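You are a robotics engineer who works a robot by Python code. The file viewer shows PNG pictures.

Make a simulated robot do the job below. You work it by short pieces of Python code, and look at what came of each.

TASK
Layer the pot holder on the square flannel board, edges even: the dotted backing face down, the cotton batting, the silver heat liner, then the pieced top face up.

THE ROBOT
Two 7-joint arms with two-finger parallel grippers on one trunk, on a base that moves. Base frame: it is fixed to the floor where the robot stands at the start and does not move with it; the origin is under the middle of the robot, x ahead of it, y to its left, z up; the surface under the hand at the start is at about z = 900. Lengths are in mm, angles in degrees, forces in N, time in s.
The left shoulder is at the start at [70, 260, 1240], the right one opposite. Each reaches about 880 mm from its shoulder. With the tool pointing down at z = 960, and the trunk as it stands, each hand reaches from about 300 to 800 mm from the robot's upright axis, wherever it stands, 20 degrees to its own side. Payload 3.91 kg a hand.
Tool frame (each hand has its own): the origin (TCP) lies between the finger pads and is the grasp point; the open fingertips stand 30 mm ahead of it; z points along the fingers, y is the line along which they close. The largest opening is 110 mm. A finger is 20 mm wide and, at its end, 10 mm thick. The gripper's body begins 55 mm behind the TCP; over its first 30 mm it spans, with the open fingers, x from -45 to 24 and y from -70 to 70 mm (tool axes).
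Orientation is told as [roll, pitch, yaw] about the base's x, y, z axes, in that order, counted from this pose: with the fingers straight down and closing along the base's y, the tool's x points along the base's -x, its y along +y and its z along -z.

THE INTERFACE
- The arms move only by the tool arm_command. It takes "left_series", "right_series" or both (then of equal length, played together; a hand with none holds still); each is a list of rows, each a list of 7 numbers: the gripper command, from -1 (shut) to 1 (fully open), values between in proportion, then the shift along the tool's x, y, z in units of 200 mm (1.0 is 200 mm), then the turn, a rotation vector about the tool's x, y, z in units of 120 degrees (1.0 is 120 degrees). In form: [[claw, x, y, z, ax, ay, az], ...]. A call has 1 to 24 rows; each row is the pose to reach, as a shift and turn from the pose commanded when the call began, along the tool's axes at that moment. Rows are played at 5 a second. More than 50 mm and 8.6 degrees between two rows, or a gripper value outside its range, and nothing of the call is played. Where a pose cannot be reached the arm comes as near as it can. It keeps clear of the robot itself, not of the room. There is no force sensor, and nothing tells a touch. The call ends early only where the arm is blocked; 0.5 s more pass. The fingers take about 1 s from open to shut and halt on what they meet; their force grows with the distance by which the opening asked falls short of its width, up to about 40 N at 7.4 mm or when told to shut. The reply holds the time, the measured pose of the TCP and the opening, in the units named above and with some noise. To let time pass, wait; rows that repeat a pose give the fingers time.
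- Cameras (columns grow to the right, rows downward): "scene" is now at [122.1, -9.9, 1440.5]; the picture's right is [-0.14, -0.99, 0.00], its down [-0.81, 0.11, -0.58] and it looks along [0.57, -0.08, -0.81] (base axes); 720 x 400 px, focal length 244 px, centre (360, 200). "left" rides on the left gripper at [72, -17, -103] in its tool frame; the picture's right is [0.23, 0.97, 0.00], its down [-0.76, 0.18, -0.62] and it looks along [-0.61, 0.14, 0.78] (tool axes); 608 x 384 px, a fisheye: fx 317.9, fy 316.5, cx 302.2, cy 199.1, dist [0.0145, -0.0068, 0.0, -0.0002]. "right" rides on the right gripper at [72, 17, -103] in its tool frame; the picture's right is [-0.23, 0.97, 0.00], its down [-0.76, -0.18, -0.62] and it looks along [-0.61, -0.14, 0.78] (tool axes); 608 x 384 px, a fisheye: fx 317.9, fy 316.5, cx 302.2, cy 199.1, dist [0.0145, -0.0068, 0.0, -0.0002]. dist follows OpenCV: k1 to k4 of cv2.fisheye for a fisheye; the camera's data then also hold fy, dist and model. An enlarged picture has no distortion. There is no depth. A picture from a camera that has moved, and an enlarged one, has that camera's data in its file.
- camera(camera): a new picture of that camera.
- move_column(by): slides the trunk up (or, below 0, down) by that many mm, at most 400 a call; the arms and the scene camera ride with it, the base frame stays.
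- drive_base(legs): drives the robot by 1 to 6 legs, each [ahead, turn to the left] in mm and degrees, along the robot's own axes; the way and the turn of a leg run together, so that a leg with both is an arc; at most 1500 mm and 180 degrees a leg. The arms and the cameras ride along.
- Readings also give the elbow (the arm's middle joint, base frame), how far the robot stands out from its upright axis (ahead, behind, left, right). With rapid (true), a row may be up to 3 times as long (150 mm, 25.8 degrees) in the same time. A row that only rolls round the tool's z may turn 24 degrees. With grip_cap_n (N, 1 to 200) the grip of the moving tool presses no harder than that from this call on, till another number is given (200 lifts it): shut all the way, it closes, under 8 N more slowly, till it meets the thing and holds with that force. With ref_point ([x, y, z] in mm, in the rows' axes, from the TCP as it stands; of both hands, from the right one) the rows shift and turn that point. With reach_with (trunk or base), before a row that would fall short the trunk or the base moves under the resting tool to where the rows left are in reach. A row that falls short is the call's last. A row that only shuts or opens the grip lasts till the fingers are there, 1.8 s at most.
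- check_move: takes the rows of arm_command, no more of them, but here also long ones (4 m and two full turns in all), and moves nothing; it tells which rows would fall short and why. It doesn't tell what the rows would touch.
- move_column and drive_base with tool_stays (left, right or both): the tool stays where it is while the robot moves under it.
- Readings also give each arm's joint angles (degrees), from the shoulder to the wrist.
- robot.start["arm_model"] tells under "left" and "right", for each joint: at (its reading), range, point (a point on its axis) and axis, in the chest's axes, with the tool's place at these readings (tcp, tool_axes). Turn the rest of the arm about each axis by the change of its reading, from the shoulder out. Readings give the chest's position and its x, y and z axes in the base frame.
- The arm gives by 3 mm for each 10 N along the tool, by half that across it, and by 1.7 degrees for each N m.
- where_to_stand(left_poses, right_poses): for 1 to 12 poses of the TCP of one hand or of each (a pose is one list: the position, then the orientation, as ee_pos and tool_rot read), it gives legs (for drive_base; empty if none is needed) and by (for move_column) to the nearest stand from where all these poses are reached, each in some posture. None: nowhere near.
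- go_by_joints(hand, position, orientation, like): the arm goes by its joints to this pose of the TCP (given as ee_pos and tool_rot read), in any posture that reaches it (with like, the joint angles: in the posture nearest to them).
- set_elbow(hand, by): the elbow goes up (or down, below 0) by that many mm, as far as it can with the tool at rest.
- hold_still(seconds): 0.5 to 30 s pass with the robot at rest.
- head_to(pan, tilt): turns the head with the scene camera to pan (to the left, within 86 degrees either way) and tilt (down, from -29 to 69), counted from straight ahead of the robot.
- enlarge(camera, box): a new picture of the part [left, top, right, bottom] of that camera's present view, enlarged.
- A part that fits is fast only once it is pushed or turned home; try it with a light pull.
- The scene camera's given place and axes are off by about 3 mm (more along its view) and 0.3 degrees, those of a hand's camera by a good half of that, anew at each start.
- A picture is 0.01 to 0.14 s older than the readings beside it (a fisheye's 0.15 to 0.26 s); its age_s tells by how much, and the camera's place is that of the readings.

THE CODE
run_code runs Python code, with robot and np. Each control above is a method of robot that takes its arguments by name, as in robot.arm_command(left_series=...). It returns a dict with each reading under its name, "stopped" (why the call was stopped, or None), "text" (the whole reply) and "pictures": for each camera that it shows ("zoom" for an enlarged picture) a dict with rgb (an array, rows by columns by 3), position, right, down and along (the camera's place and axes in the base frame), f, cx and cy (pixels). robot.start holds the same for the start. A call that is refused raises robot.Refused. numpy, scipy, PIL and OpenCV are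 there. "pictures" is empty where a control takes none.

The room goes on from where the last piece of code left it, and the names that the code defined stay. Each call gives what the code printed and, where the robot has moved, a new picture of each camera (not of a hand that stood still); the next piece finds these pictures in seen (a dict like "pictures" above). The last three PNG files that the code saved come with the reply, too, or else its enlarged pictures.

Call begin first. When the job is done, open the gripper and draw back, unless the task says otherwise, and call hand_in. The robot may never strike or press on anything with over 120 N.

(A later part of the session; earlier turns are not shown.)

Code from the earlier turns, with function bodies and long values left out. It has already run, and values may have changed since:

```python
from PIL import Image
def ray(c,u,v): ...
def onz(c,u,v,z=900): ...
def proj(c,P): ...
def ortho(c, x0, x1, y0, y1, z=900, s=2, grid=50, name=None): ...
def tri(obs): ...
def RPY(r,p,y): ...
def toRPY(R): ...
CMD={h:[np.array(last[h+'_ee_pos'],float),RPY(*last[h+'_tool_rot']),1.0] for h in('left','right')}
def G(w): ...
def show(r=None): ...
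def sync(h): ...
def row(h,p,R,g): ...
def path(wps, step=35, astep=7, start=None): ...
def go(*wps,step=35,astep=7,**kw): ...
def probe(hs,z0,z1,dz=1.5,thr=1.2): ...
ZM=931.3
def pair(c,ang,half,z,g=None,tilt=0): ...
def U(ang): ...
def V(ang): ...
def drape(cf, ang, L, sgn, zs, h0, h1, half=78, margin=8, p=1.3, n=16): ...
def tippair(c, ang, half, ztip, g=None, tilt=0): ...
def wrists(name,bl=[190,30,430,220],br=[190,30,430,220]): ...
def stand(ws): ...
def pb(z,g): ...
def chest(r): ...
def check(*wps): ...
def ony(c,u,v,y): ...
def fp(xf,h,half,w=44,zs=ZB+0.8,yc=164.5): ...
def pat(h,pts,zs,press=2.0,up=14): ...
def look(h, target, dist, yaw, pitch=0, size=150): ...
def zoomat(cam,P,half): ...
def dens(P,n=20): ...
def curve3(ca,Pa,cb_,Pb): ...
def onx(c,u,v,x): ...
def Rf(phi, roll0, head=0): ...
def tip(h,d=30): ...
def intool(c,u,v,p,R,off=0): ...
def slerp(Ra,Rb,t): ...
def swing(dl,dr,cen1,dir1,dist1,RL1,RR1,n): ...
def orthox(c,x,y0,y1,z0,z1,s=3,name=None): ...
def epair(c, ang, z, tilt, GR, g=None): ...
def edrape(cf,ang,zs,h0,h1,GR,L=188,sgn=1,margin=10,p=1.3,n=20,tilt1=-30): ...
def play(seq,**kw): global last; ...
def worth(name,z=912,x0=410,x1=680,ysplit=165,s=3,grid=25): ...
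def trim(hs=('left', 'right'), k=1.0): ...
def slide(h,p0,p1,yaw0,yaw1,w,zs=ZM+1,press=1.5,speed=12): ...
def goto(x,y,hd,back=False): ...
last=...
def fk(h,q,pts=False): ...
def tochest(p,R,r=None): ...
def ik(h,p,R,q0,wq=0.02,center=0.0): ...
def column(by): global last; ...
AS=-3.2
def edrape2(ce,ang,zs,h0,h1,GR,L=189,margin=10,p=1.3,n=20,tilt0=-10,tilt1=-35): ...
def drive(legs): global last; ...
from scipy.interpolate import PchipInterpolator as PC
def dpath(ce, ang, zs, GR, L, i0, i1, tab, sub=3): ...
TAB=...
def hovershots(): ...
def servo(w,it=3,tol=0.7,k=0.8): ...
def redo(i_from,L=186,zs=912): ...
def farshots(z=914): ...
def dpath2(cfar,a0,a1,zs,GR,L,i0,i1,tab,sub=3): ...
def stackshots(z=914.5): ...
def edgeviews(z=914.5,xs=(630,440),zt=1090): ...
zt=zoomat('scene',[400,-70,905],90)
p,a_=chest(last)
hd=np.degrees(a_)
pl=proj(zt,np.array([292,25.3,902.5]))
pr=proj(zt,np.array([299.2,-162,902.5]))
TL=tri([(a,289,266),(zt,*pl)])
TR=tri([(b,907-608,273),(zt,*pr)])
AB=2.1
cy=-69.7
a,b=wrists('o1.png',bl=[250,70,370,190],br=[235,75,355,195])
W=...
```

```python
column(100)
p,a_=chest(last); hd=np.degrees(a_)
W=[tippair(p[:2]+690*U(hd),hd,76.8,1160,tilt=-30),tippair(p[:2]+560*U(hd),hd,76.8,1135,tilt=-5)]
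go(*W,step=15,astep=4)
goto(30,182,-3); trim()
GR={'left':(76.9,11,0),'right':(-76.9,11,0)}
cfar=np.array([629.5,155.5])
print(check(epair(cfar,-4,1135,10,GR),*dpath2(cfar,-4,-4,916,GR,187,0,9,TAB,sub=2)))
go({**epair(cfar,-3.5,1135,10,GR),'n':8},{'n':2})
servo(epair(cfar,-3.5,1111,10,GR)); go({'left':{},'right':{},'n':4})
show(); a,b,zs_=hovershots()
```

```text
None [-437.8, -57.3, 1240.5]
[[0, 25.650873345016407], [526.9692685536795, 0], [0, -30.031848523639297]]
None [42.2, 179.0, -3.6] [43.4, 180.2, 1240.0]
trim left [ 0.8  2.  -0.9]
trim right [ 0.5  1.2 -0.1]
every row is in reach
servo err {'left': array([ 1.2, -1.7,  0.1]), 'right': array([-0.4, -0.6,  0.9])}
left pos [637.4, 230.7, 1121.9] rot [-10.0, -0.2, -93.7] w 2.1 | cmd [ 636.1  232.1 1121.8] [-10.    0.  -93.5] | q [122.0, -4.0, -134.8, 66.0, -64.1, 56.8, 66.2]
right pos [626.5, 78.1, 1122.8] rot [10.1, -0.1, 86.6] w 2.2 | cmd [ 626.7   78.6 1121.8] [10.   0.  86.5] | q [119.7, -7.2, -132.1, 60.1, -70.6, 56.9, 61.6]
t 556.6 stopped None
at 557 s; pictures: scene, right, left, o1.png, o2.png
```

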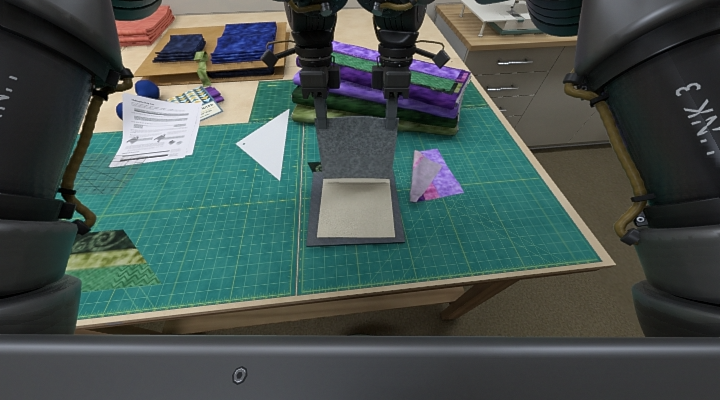

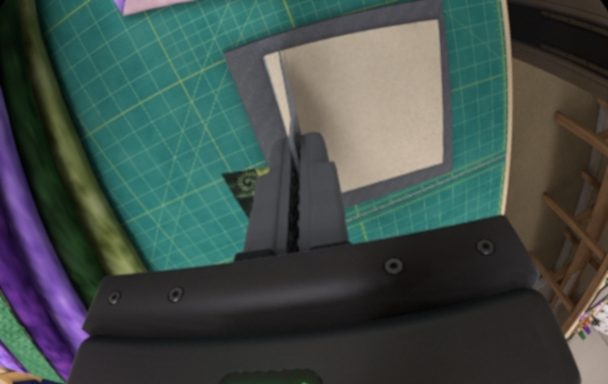

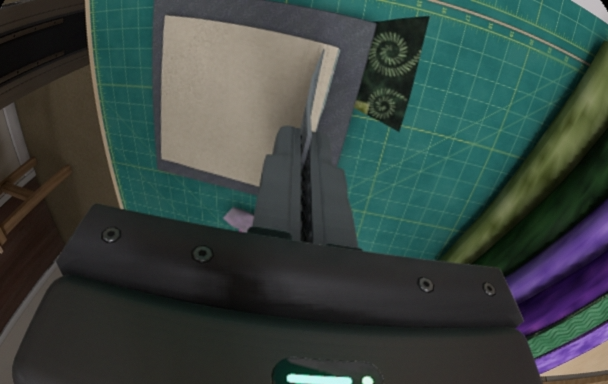

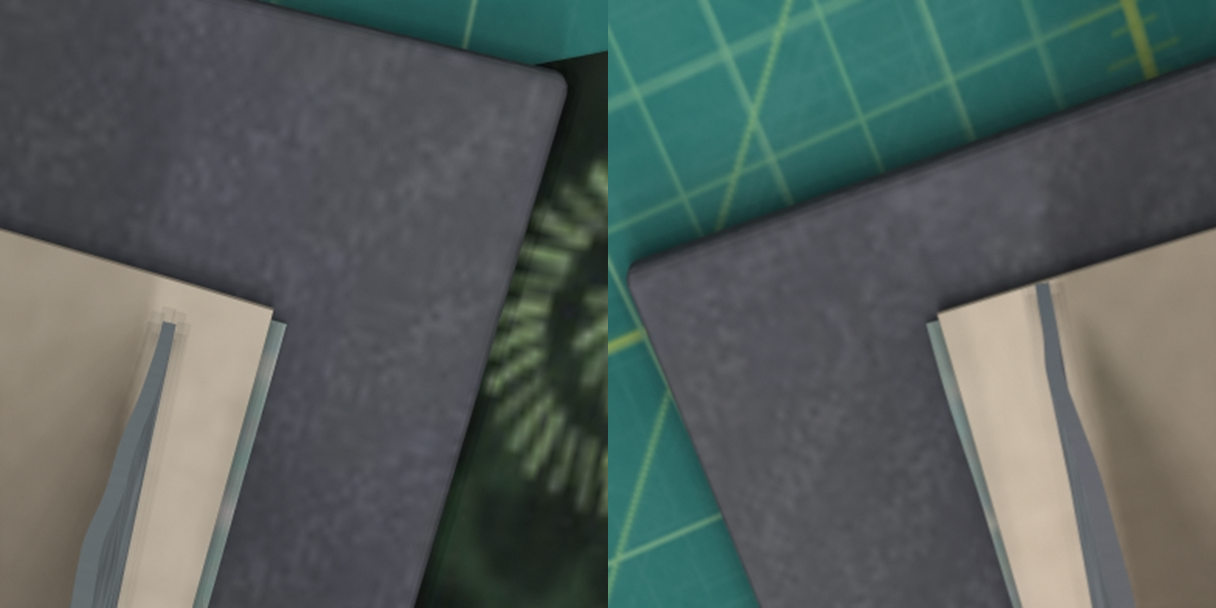

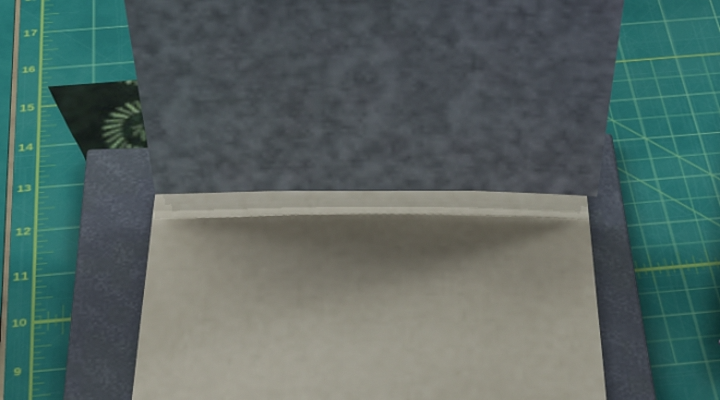

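```python
print(tri([(a,168,322),(zs_,154,194)]),tri([(b,1043-608,284),(zs_,600,196)]))
print('batting',tri([(a,272,309),(zs_,156,194)]),tri([(b,938-608,314),(zs_,588,196)]))
v=zoomat('scene',[630,155,1030],75); Image.fromarray(v['rgb']).save('o2.png')
wrists('o1.png',bl=[230,20,390,180],br=[220,20,380,180])
```

```text
(array([620.3, 249.4, 926.7]), [1.7312680604840374, 1.7312680604841042]) (array([608. ,  61.1, 928.7]), [2.9624673385774756, 2.9624673385774978])
batting (array([632.8, 250.9, 912.3]), [2.0260347392298708, 2.0260347392299356]) (array([621.6,  63. , 913.3]), [3.075781522522989, 3.0757815225230263])
at 557 s; pictures: o2.png, o1.png
```

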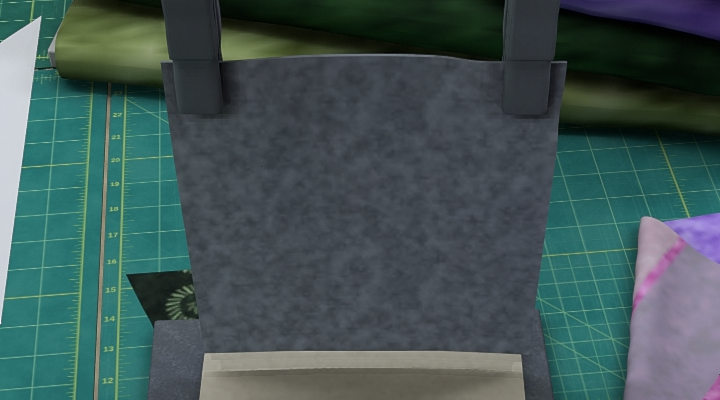

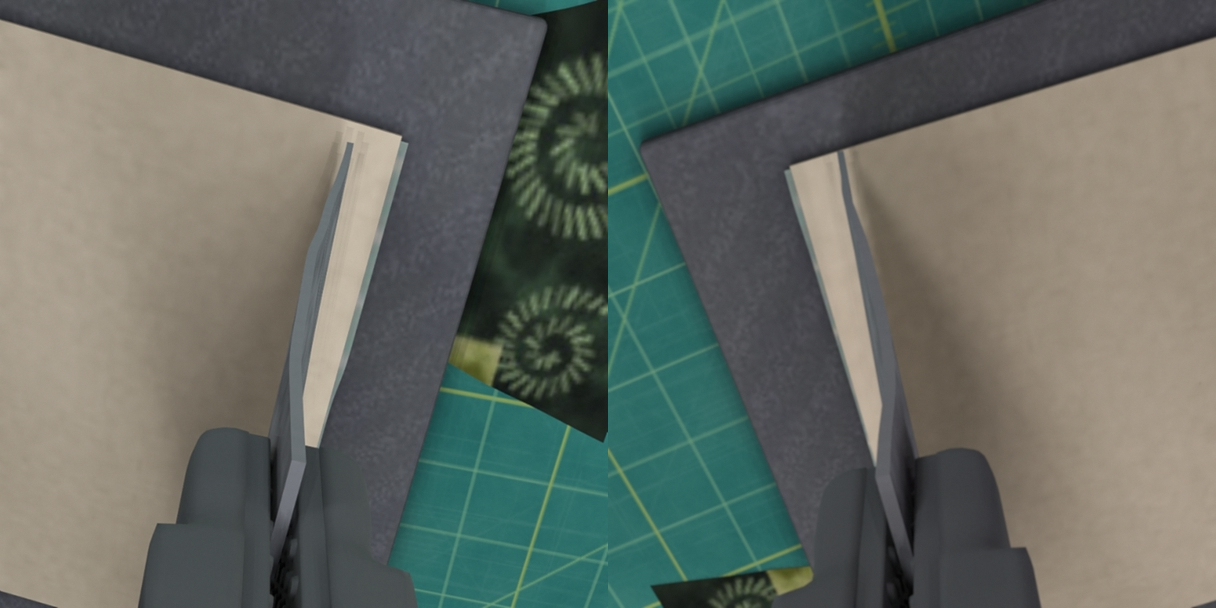

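```python
GR={'left':(77.7,6,0),'right':(-77.7,6,0)}
cfar=np.array([641.,156.5])
servo(epair(cfar,-3.4,1107,10,GR)); go({'left':{},'right':{},'n':5})
show(); a,b,zs_=hovershots()
```

```text
servo err {'left': array([-0. , -0.2,  0.8]), 'right': array([ 0.1, -0.9, -1.3])}
left pos [646.6, 233.9, 1113.6] rot [-10.0, -0.3, -93.5] w 2.1 | cmd [ 646.6  234.  1112.9] [-10.    0.  -93.4] | q [120.7, -4.8, -137.0, 63.5, -62.8, 57.8, 65.2]
right pos [637.5, 78.1, 1111.5] rot [10.1, -0.2, 86.6] w 2.2 | cmd [ 637.4   78.9 1112.9] [10.   0.  86.6] | q [118.2, -8.8, -134.7, 56.6, -69.6, 58.6, 60.2]
t 560.8 stopped None
at 561 s; pictures: scene, right, left, o1.png, o2.png
```

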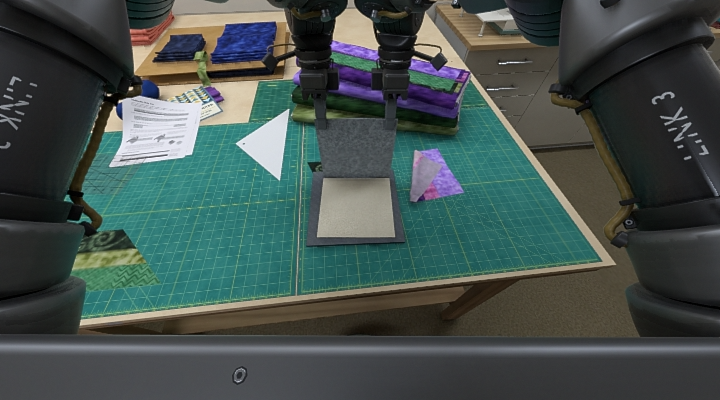

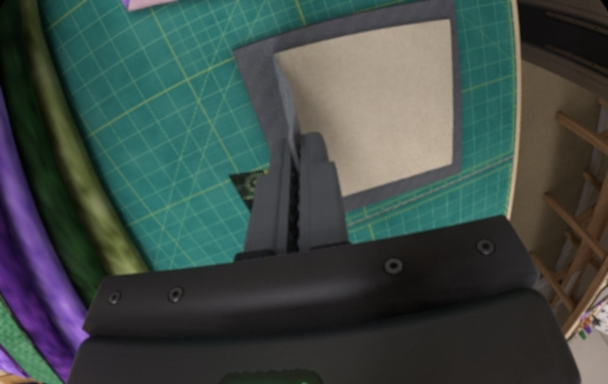

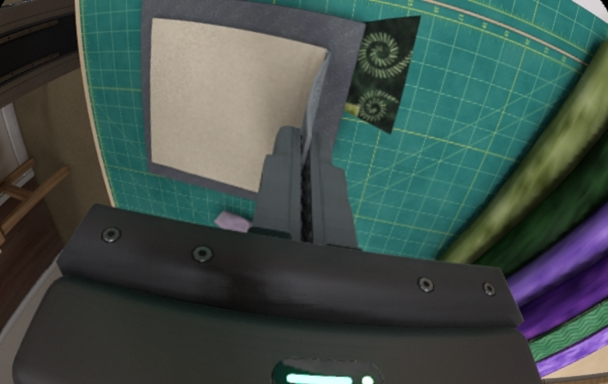

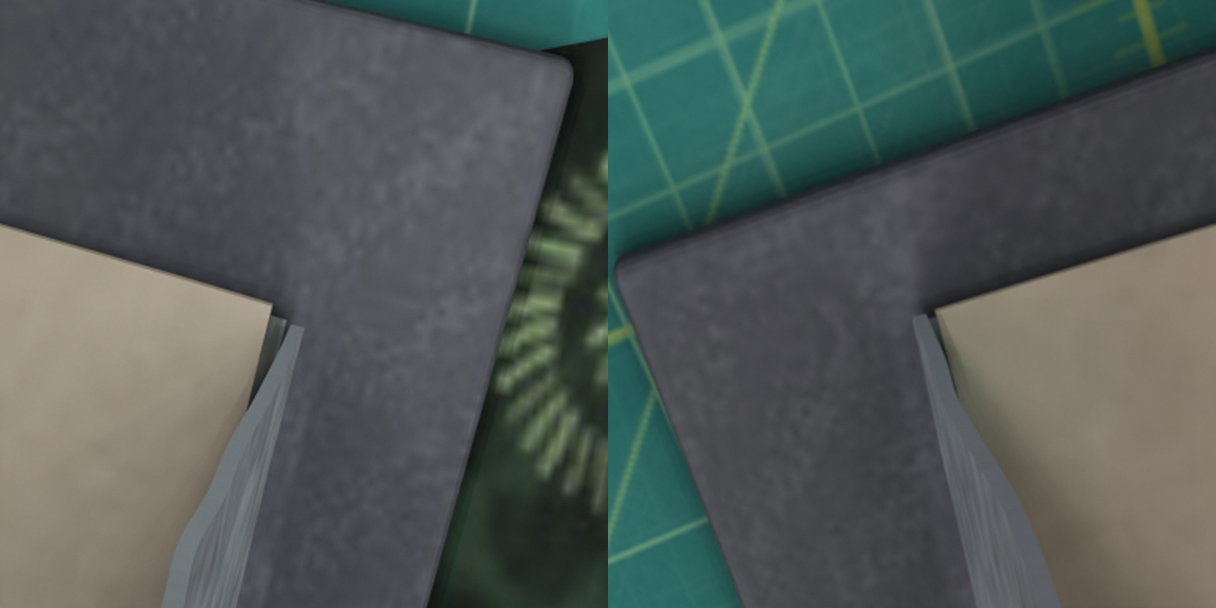

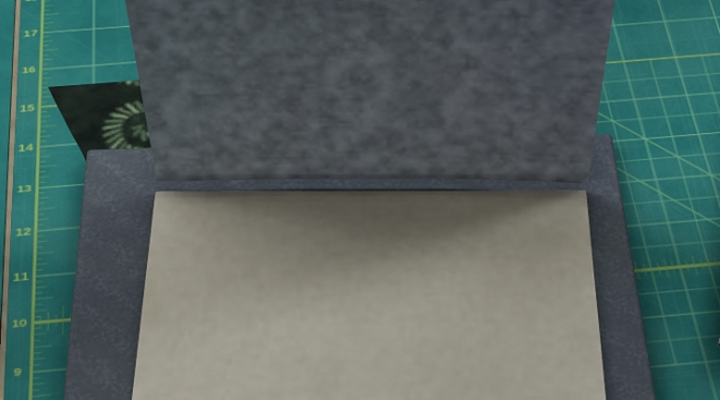

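```python
cfar=np.array([636.5,156.7]); ZS=914.5
TAB2=[(0,186,10),(13,184,10),(30,179.5,8),(50,170.5,4),(73,155,0),(98,131,-4),(121,103,-8),(142,74,-12),(159,50,-16),(170,35,-18),(178,24,-19)]
go({**epair(cfar,-3.4,1106,10,GR),'n':2},{'n':5},{**epair(cfar,-3.4,ZS+186,10,GR),'n':2})
go(*dpath2(cfar,-3.4,-3.4,ZS,GR,186,0,4,TAB2),{'n':2})
show(); a,b=farshots(916)
```

```text
left pos [568.0, 238.9, 1075.0] rot [-0.3, -0.3, -93.5] w 2.1 | cmd [ 568.2  238.6 1075.5] [  0.    0.  -93.4] | q [121.0, 9.0, -119.9, 98.8, -60.8, 26.9, 88.8]
right pos [560.0, 82.8, 1076.0] rot [0.2, -0.2, 86.9] w 2.2 | cmd [ 559.    83.5 1075.5] [ 0.   0.  86.6] | q [118.0, 6.4, -114.9, 94.9, -66.1, 26.2, 87.4]
t 566.0 stopped None
at 566 s; pictures: scene, right, left, o1.png
```

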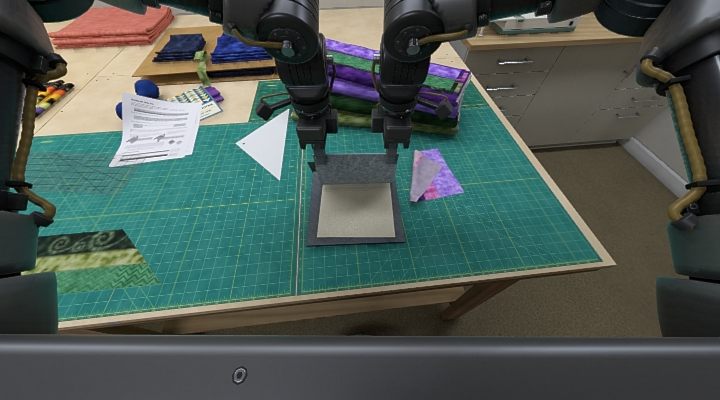

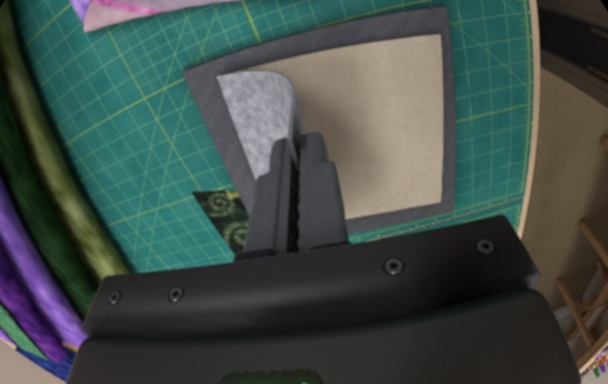

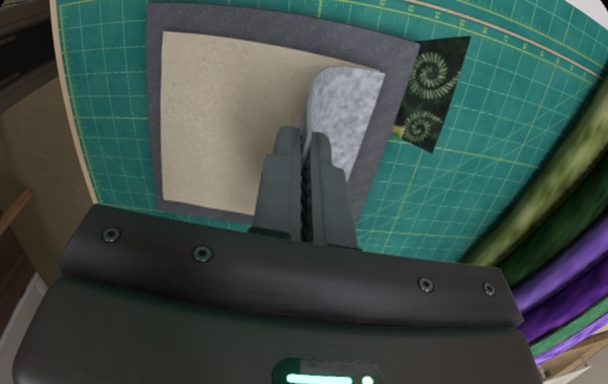

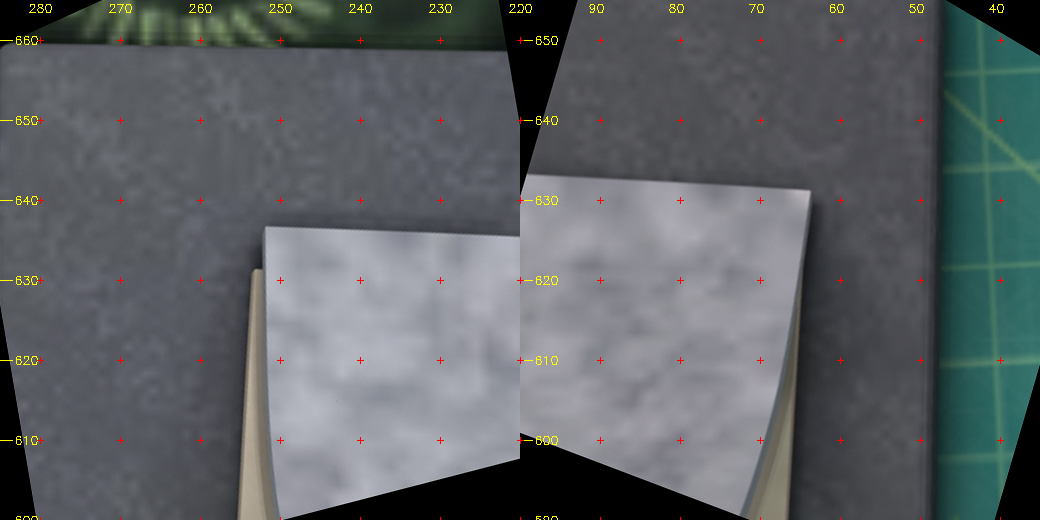

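```python
W=dpath2(cfar,-3.4,-3.4,ZS,GR,186,4,8,TAB2)
f=PC(np.arange(len(TAB2)),np.array(TAB2,float)); W=[]
for t in np.linspace(4,8,13)[1:]:
    d,h_,tl=f(t); k=(t-4)/4
    W.append(epair(cfar-(d+5*k)*U(-3.3),-3.4-0.8*k,ZS+h_,tl,GR))
go(*W,{'n':2}); show()
a,b=worth('o2.png',z=916.5,ysplit=160)
a,b=farshots(916)
```

```text
left pos [476.2, 244.3, 969.6] rot [15.8, -0.2, -94.2] w 2.1 | cmd [476.8 243.8 970.3] [ 16.    0.  -94.2] | q [112.1, 4.3, -122.2, 127.9, -60.1, -13.7, 117.7]
right pos [466.2, 87.7, 970.3] rot [-15.8, 0.0, 86.0] w 2.2 | cmd [465.4  88.8 970.3] [-16.    0.   85.8] | q [109.6, 2.1, -117.4, 125.2, -65.1, -12.2, 119.8]
t 568.9 stopped None
at 569 s; pictures: scene, right, left, o2.png, o1.png
```

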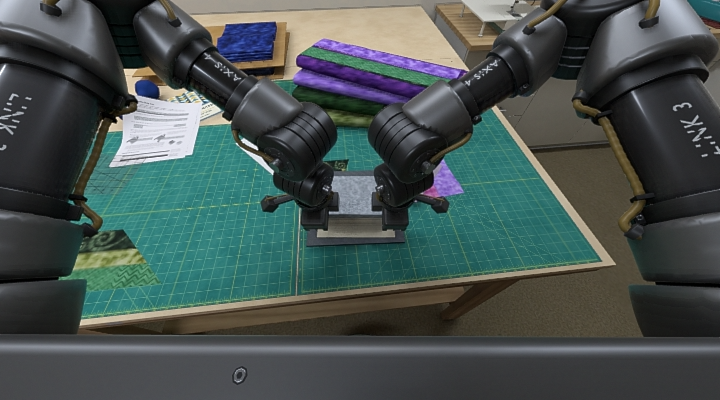

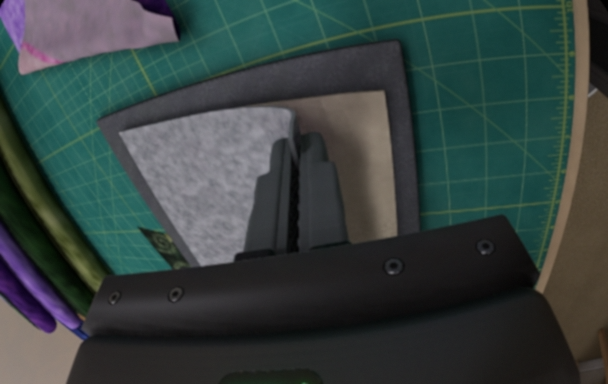

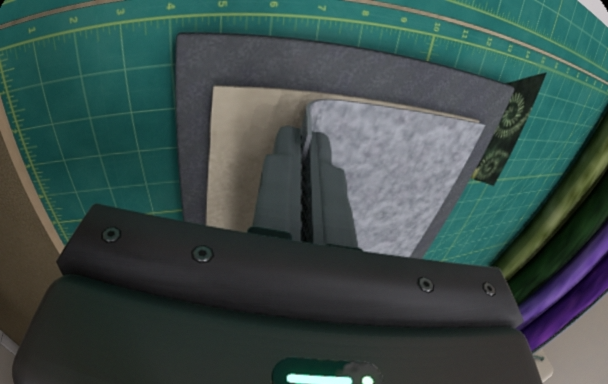

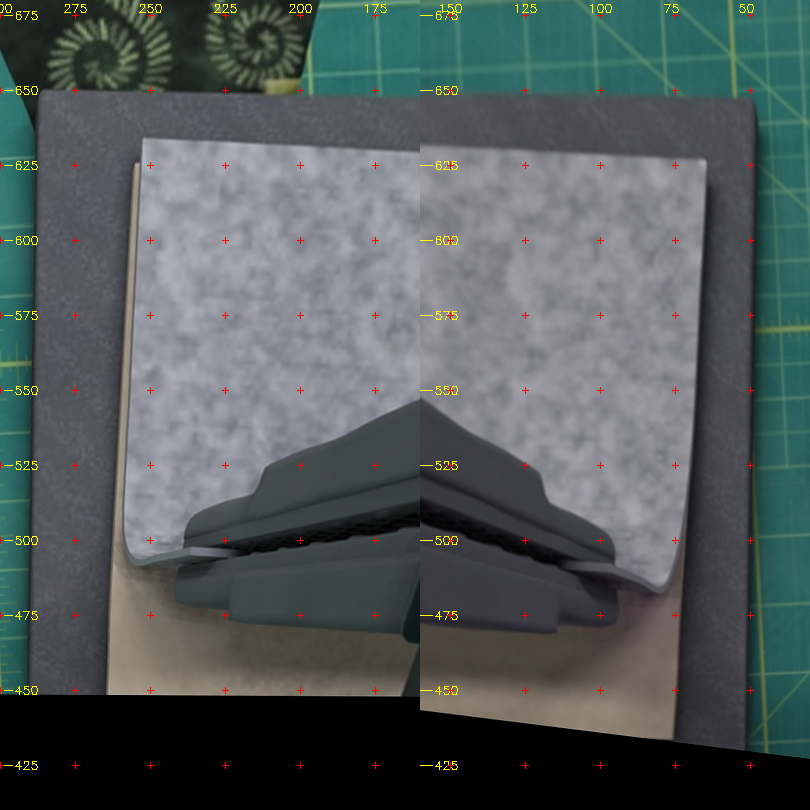

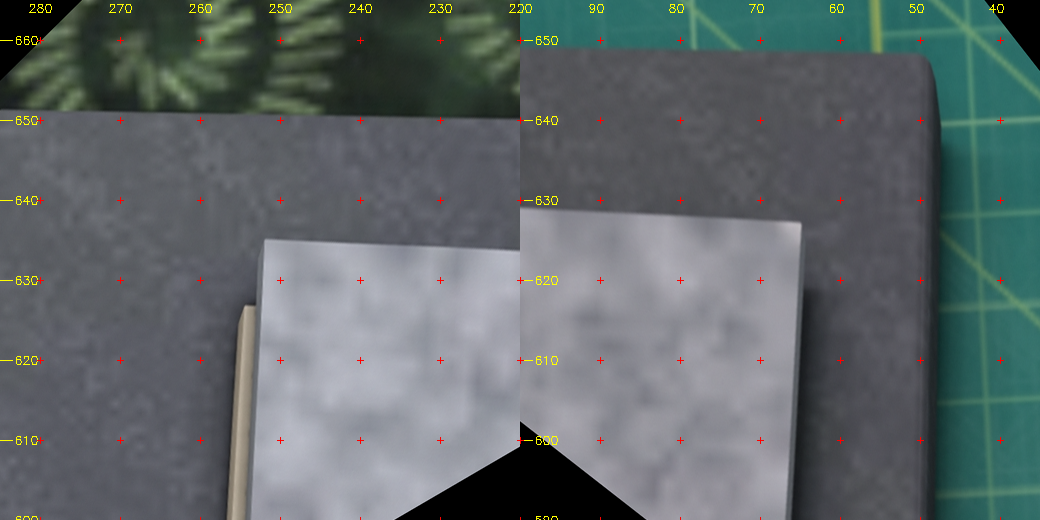

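```python
cn=cfar-176*U(-3.3)+np.array([0,1.2])
go({**epair(cn,-4.2,ZS+37,-18,GR),'n':5},{'n':2}); show()
a,b=worth('o2.png',z=916.5,ysplit=160)
a,b=farshots(916)
```

```text
left pos [464.6, 244.8, 955.3] rot [17.9, -0.3, -94.4] w 2.1 | cmd [464.6 245.7 957.2] [ 18.    0.  -94.2] | q [110.5, 2.0, -123.4, 130.5, -61.4, -18.9, 122.3]
right pos [453.1, 90.0, 956.8] rot [-17.6, -0.1, 86.2] w 2.2 | cmd [453.3  90.7 957.2] [-18.    0.   85.8] | q [108.1, -0.4, -118.6, 127.6, -66.3, -16.5, 124.5]
t 570.6 stopped None
at 571 s; pictures: scene, right, left, o2.png, o1.png
```

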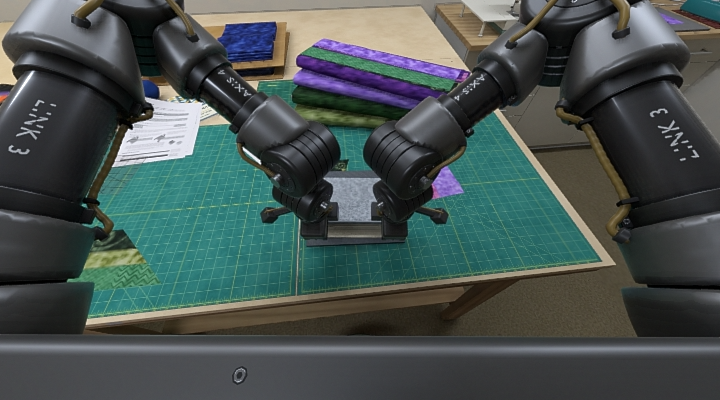

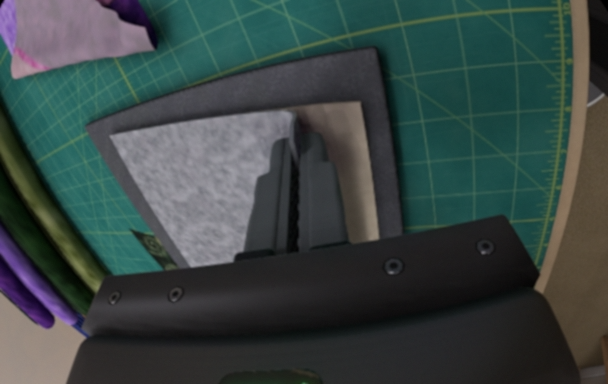

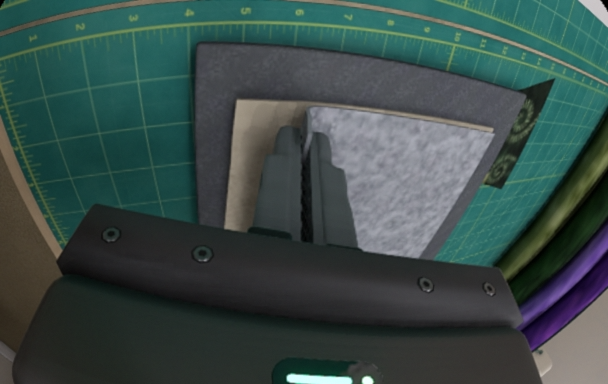

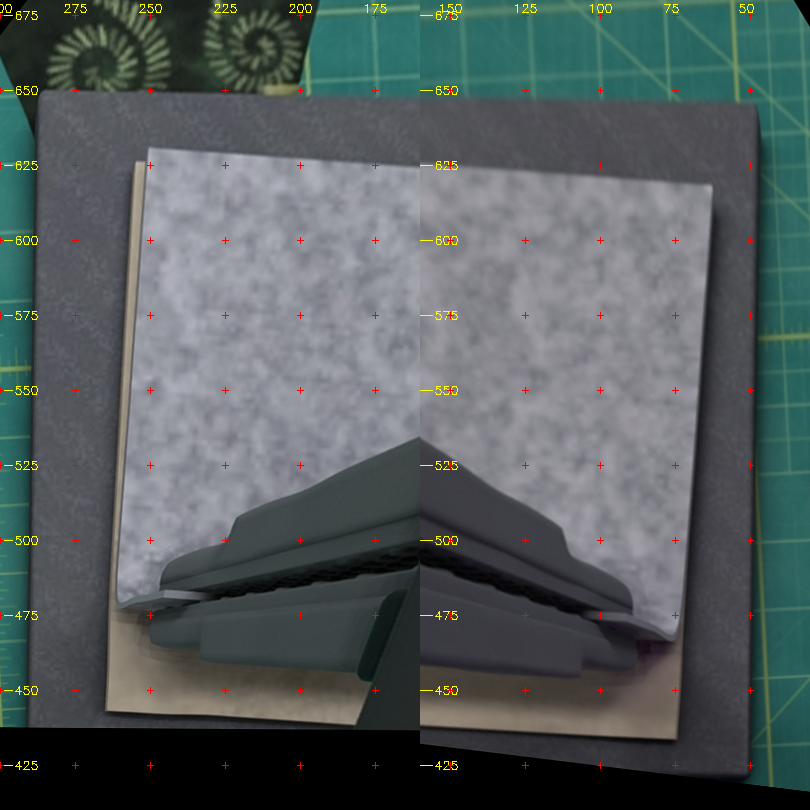

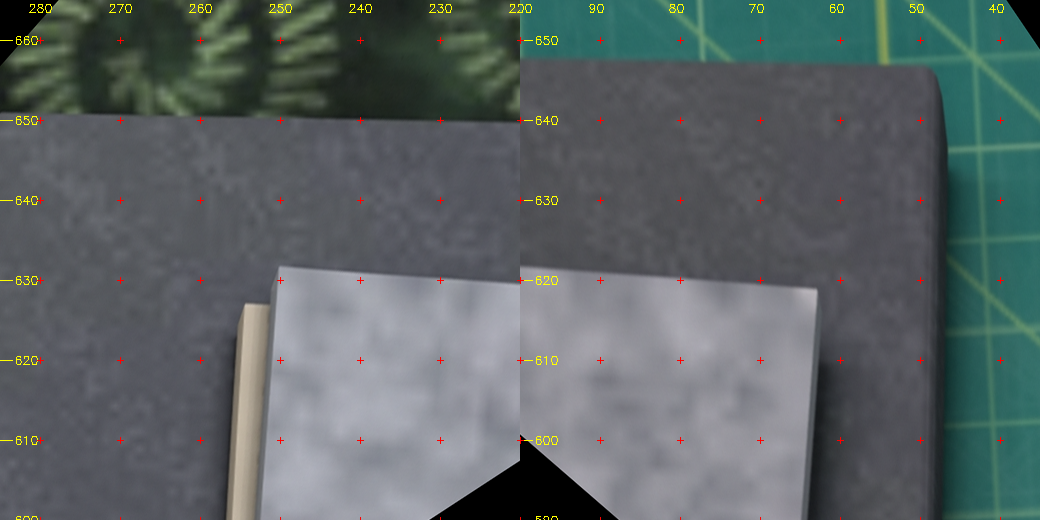

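```python
cn=cn+np.array([0.5,0.8])
servo(epair(cn,-3.2,ZS+37,-18,GR),it=2); show()
a,b=worth('o2.png',z=916.5,ysplit=160)
a,b=farshots(916)
```

```text
servo err {'left': array([-0.6,  0.7,  0.3]), 'right': array([ 0.4, -0.5,  0.7])}
left pos [463.2, 247.2, 957.5] rot [17.6, -0.2, -93.1] w 2.1 | cmd [463.8 246.5 957.2] [ 18.    0.  -93.2] | q [110.7, 2.0, -123.3, 130.7, -61.7, -18.5, 123.6]
right pos [455.5, 90.9, 957.9] rot [-17.9, 0.1, 86.8] w 2.2 | cmd [455.1  91.4 957.2] [-18.    0.   86.8] | q [108.0, -0.6, -118.6, 127.2, -66.4, -16.8, 123.8]
t 572.9 stopped None
at 573 s; pictures: scene, o2.png, o1.png
```

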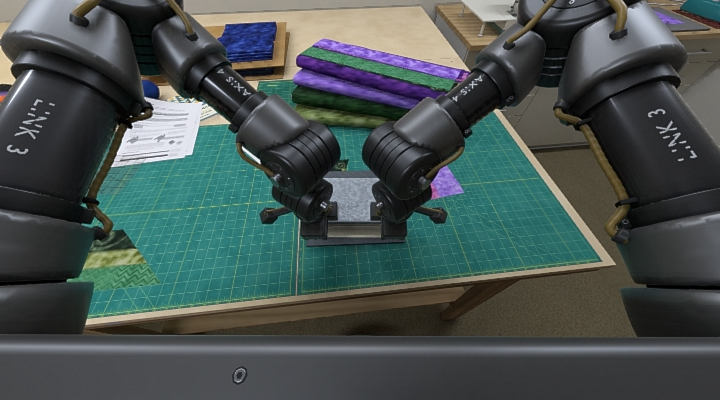

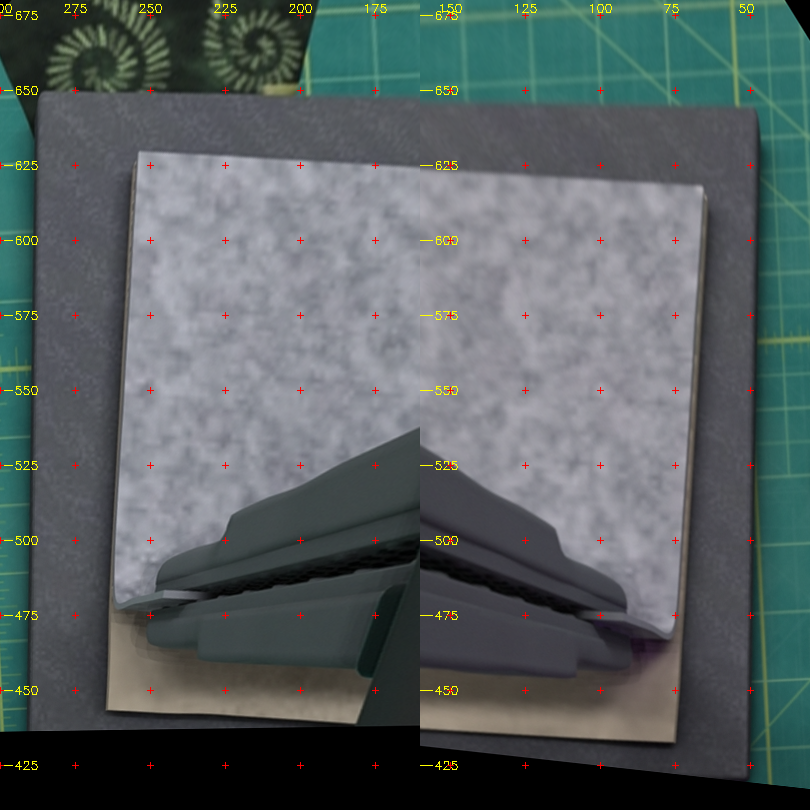

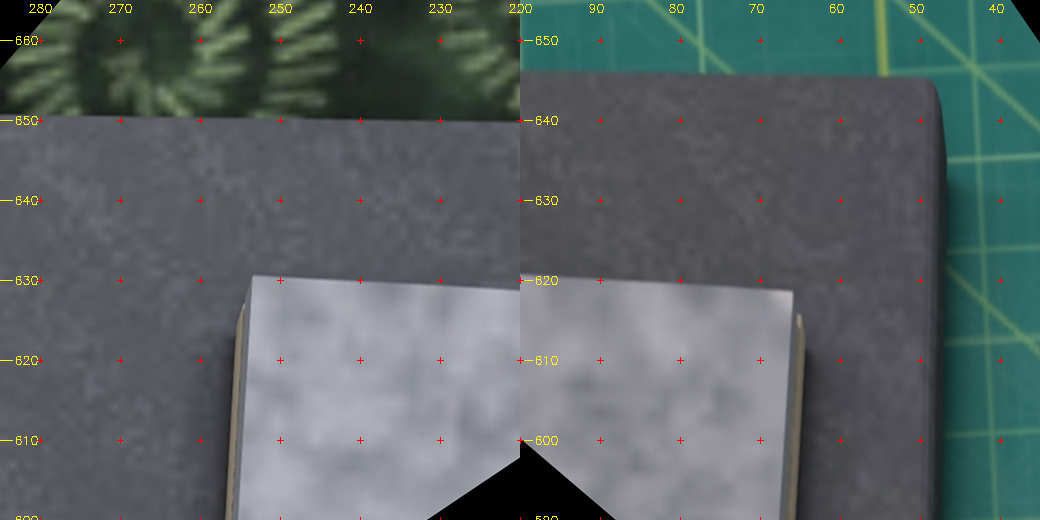

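```python
go({**epair(cn-16*U(AS),-3.2,ZS+47,-14,GR,g=36),'n':8},{**epair(cn-30*U(AS),-3.2,ZS+77,-8,GR),'n':6},{'n':1})
go({'left':dict(p=[490,255,1060],r=[0,0,-93],g=G(100)),'right':dict(p=[480,75,1060],r=[0,0,87],g=G(100))},{'n':2})
a,b,zs_=stackshots(917)
```

```text
at 579 s; pictures: scene, right, left, o2.png, o1.png, o3.png
```

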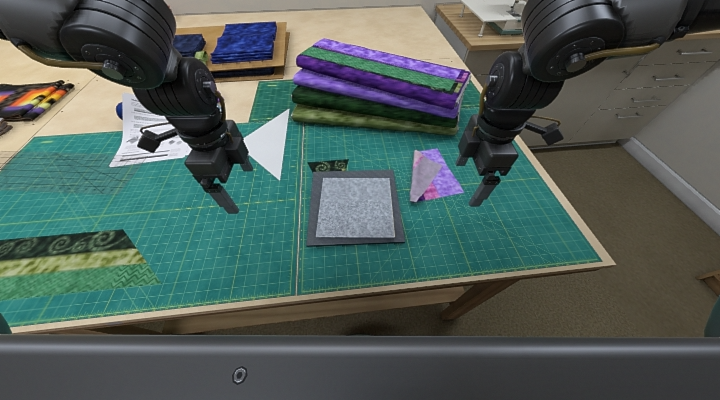

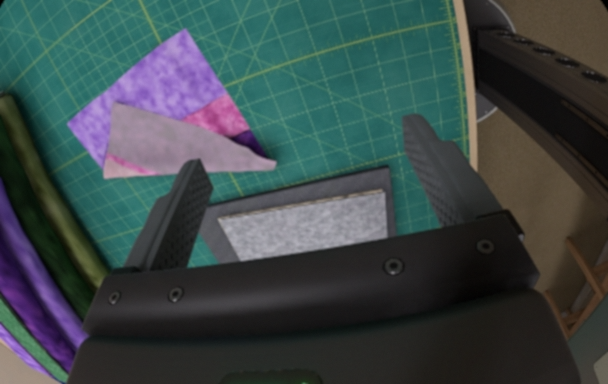

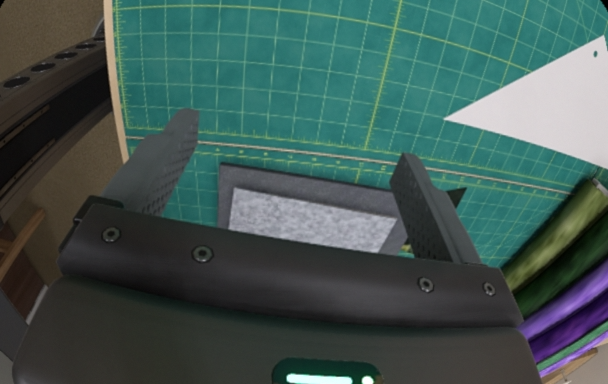

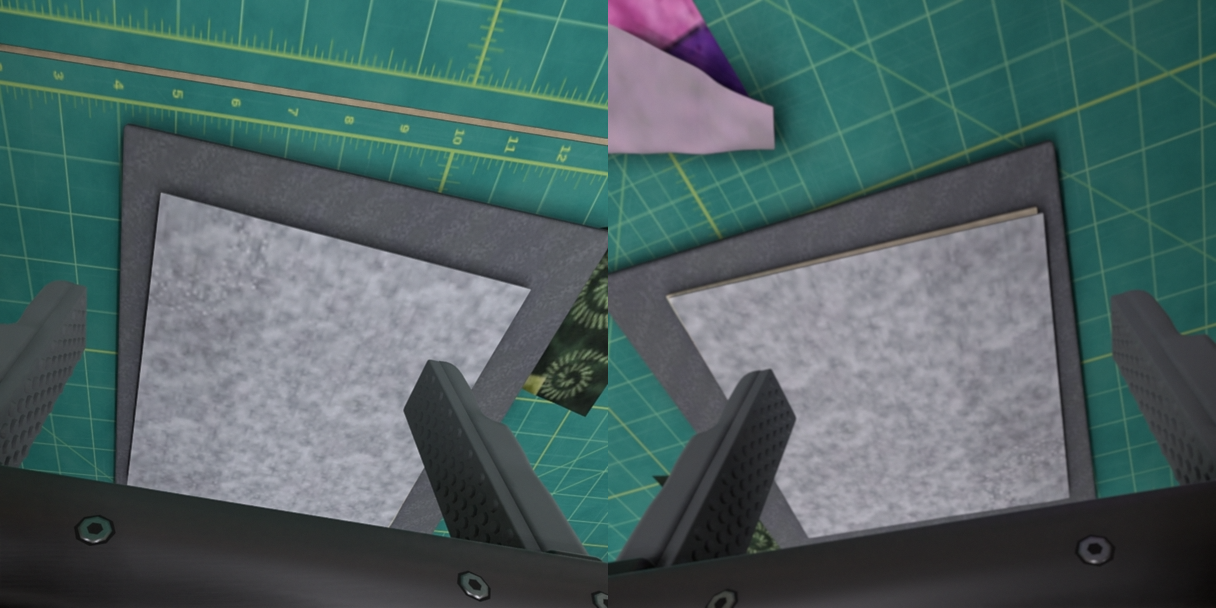

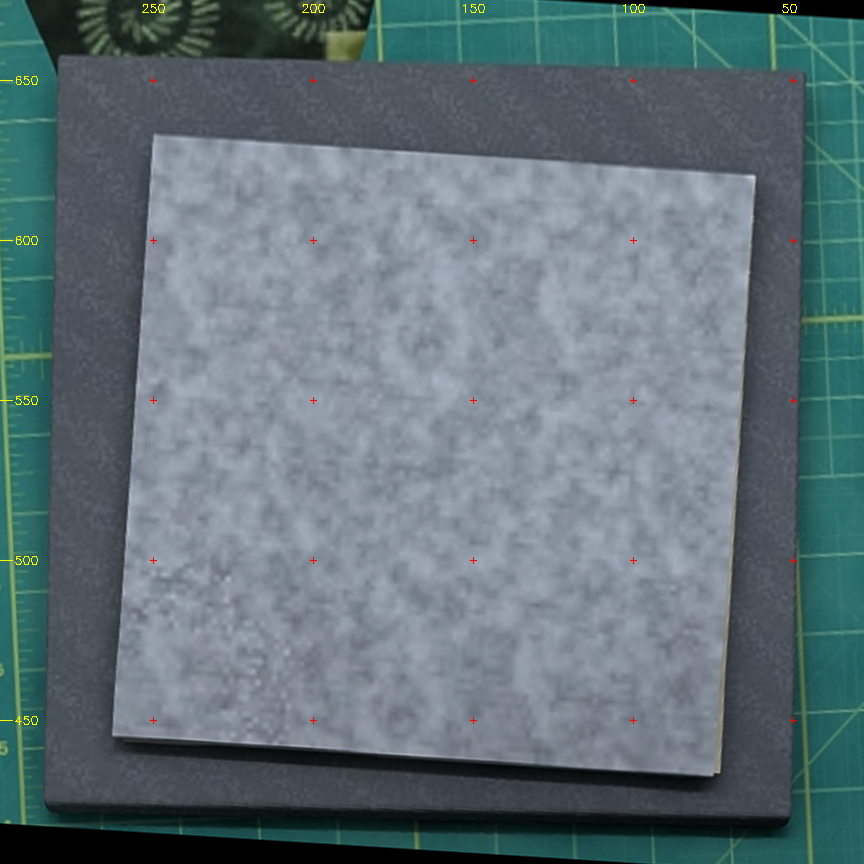

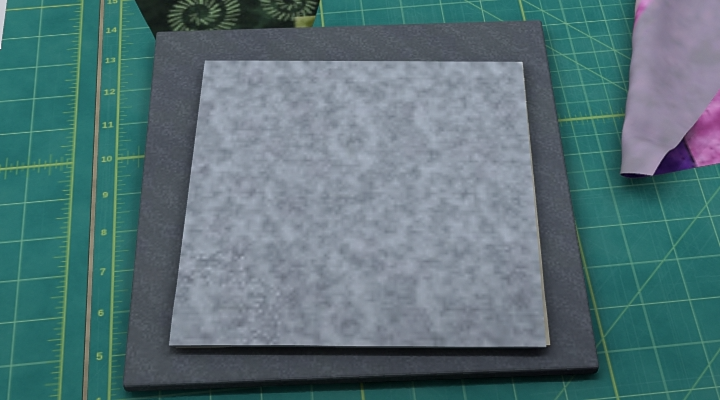

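```python
p,a_=chest(last); hd=np.degrees(a_)
go(pair(p[:2]+460*U(hd),hd,170,1130,60))
goto(10,-130,0,back=True); trim()
go({'left':dict(p=[450,130,1120],r=[0,0,-90])})
slide('right',[592,-108],[450,-250],90,84,0,zs=ZM+1,press=1.5)
go({'right':dict(p=[450,-430,1080],r=[0,0,90])})
zt=zoomat('scene',[500,-190,905],90); ortho(zt,370,660,-340,-40,z=903,s=2.8,name='o1.png'); Image.fromarray(zt['rgb']).save('o2.png')
```

```text
[[0, 87.61721978031954], [-312.93425827160564, 0], [0, -83.96511865459388]]
None [3.8, -132.3, -1.9] [4.7, -128.6, 1239.9]
trim left [-0.2 -0.1 -0.3]
trim right [ 0.5  0.4 -0.5]
down [591.0, -108.1, 932.7] [ 592.  -108.   930.9] free err -0.2
end [448.3, -249.7, 933.0] [-0.3, -0.3, 84.0]
at 605 s; pictures: scene, right, left, o1.png, o2.png
```

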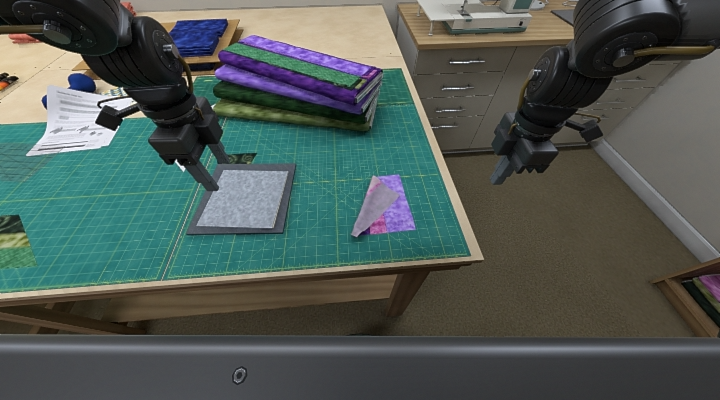

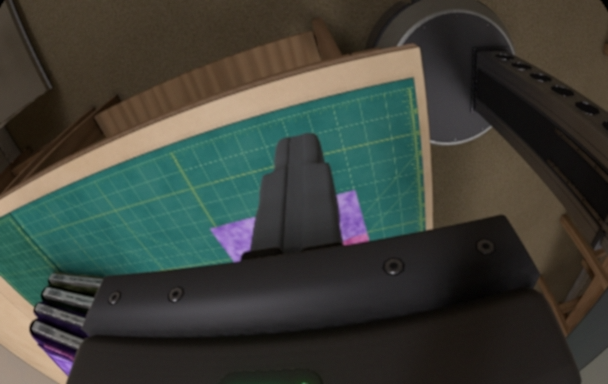

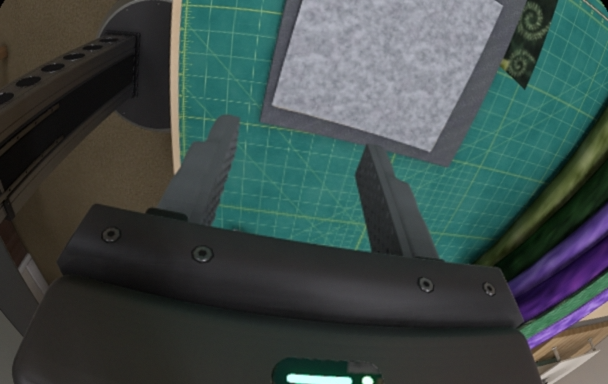

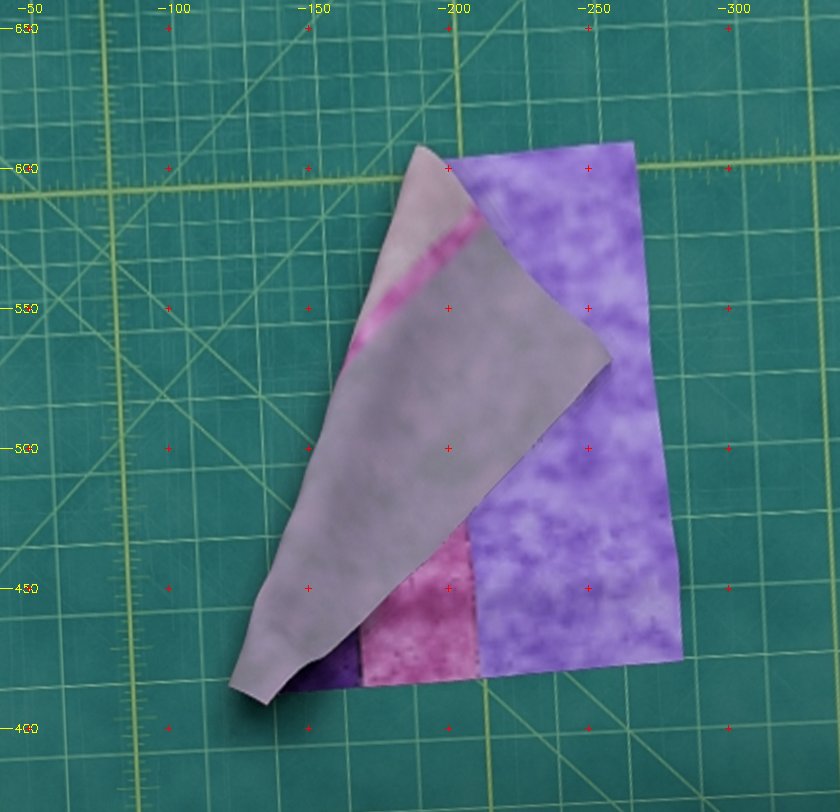

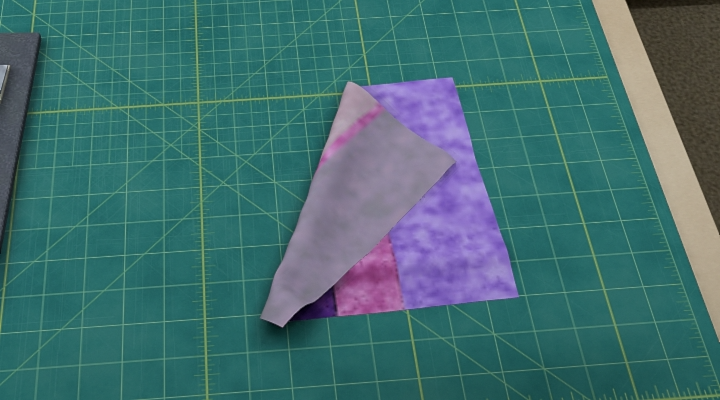

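```python
nrm=np.array([0.335,0.942]); c0=np.array([523.3,-250.]); h='right'
go({h:dict(p=[*c0,990],r=[0,0,160.4],g=G(24))},{'n':2},{h:dict(p=[*c0,945]),'n':3},{'n':1}); trim(['right'])
go({h:dict(p=[*c0,931.5]),'n':4},{'n':2}); show()
v=zoomat('right',[*c0,903],80); Image.fromarray(v['rgb']).save('o1.png')
go({h:dict(p=[*(c0+43*nrm),931.5],g=G(110)),'n':20},{'n':3}); show()
v=zoomat('right',[*(c0+43*nrm),903],150); Image.fromarray(v['rgb']).save('o2.png')
```

```text
trim right [-0.7 -0.5  0.2]
left pos [450.0, 130.0, 1121.4] rot [0.1, -0.2, -90.3] w 60.4 | cmd [ 450.  130. 1120.] [  0.   0. -90.] | q [134.7, 38.2, -123.8, 125.1, -67.3, 25.6, 83.7]
right pos [522.2, -249.7, 932.7] rot [0.0, 0.1, 160.3] w 23.9 | cmd [ 523.3 -250.   931.5] [  0.    0.  160.4] | q [104.4, 8.4, -123.9, 95.8, -57.2, 11.0, 13.8]
t 611.4 stopped None
left pos [450.1, 129.7, 1120.5] rot [0.1, -0.2, -90.3] w 60.4 | cmd [ 450.  130. 1120.] [  0.   0. -90.] | q [134.7, 38.2, -123.8, 125.1, -67.4, 25.6, 83.7]
right pos [538.9, -208.6, 933.0] rot [-0.2, 0.1, 160.3] w 110.0 | cmd [ 537.7 -209.5  931.5] [  0.    0.  160.4] | q [103.1, 2.7, -122.7, 88.3, -58.1, 13.8, 13.4]
t 616.1 stopped None
at 616 s; pictures: scene, right, o1.png, o2.png
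```

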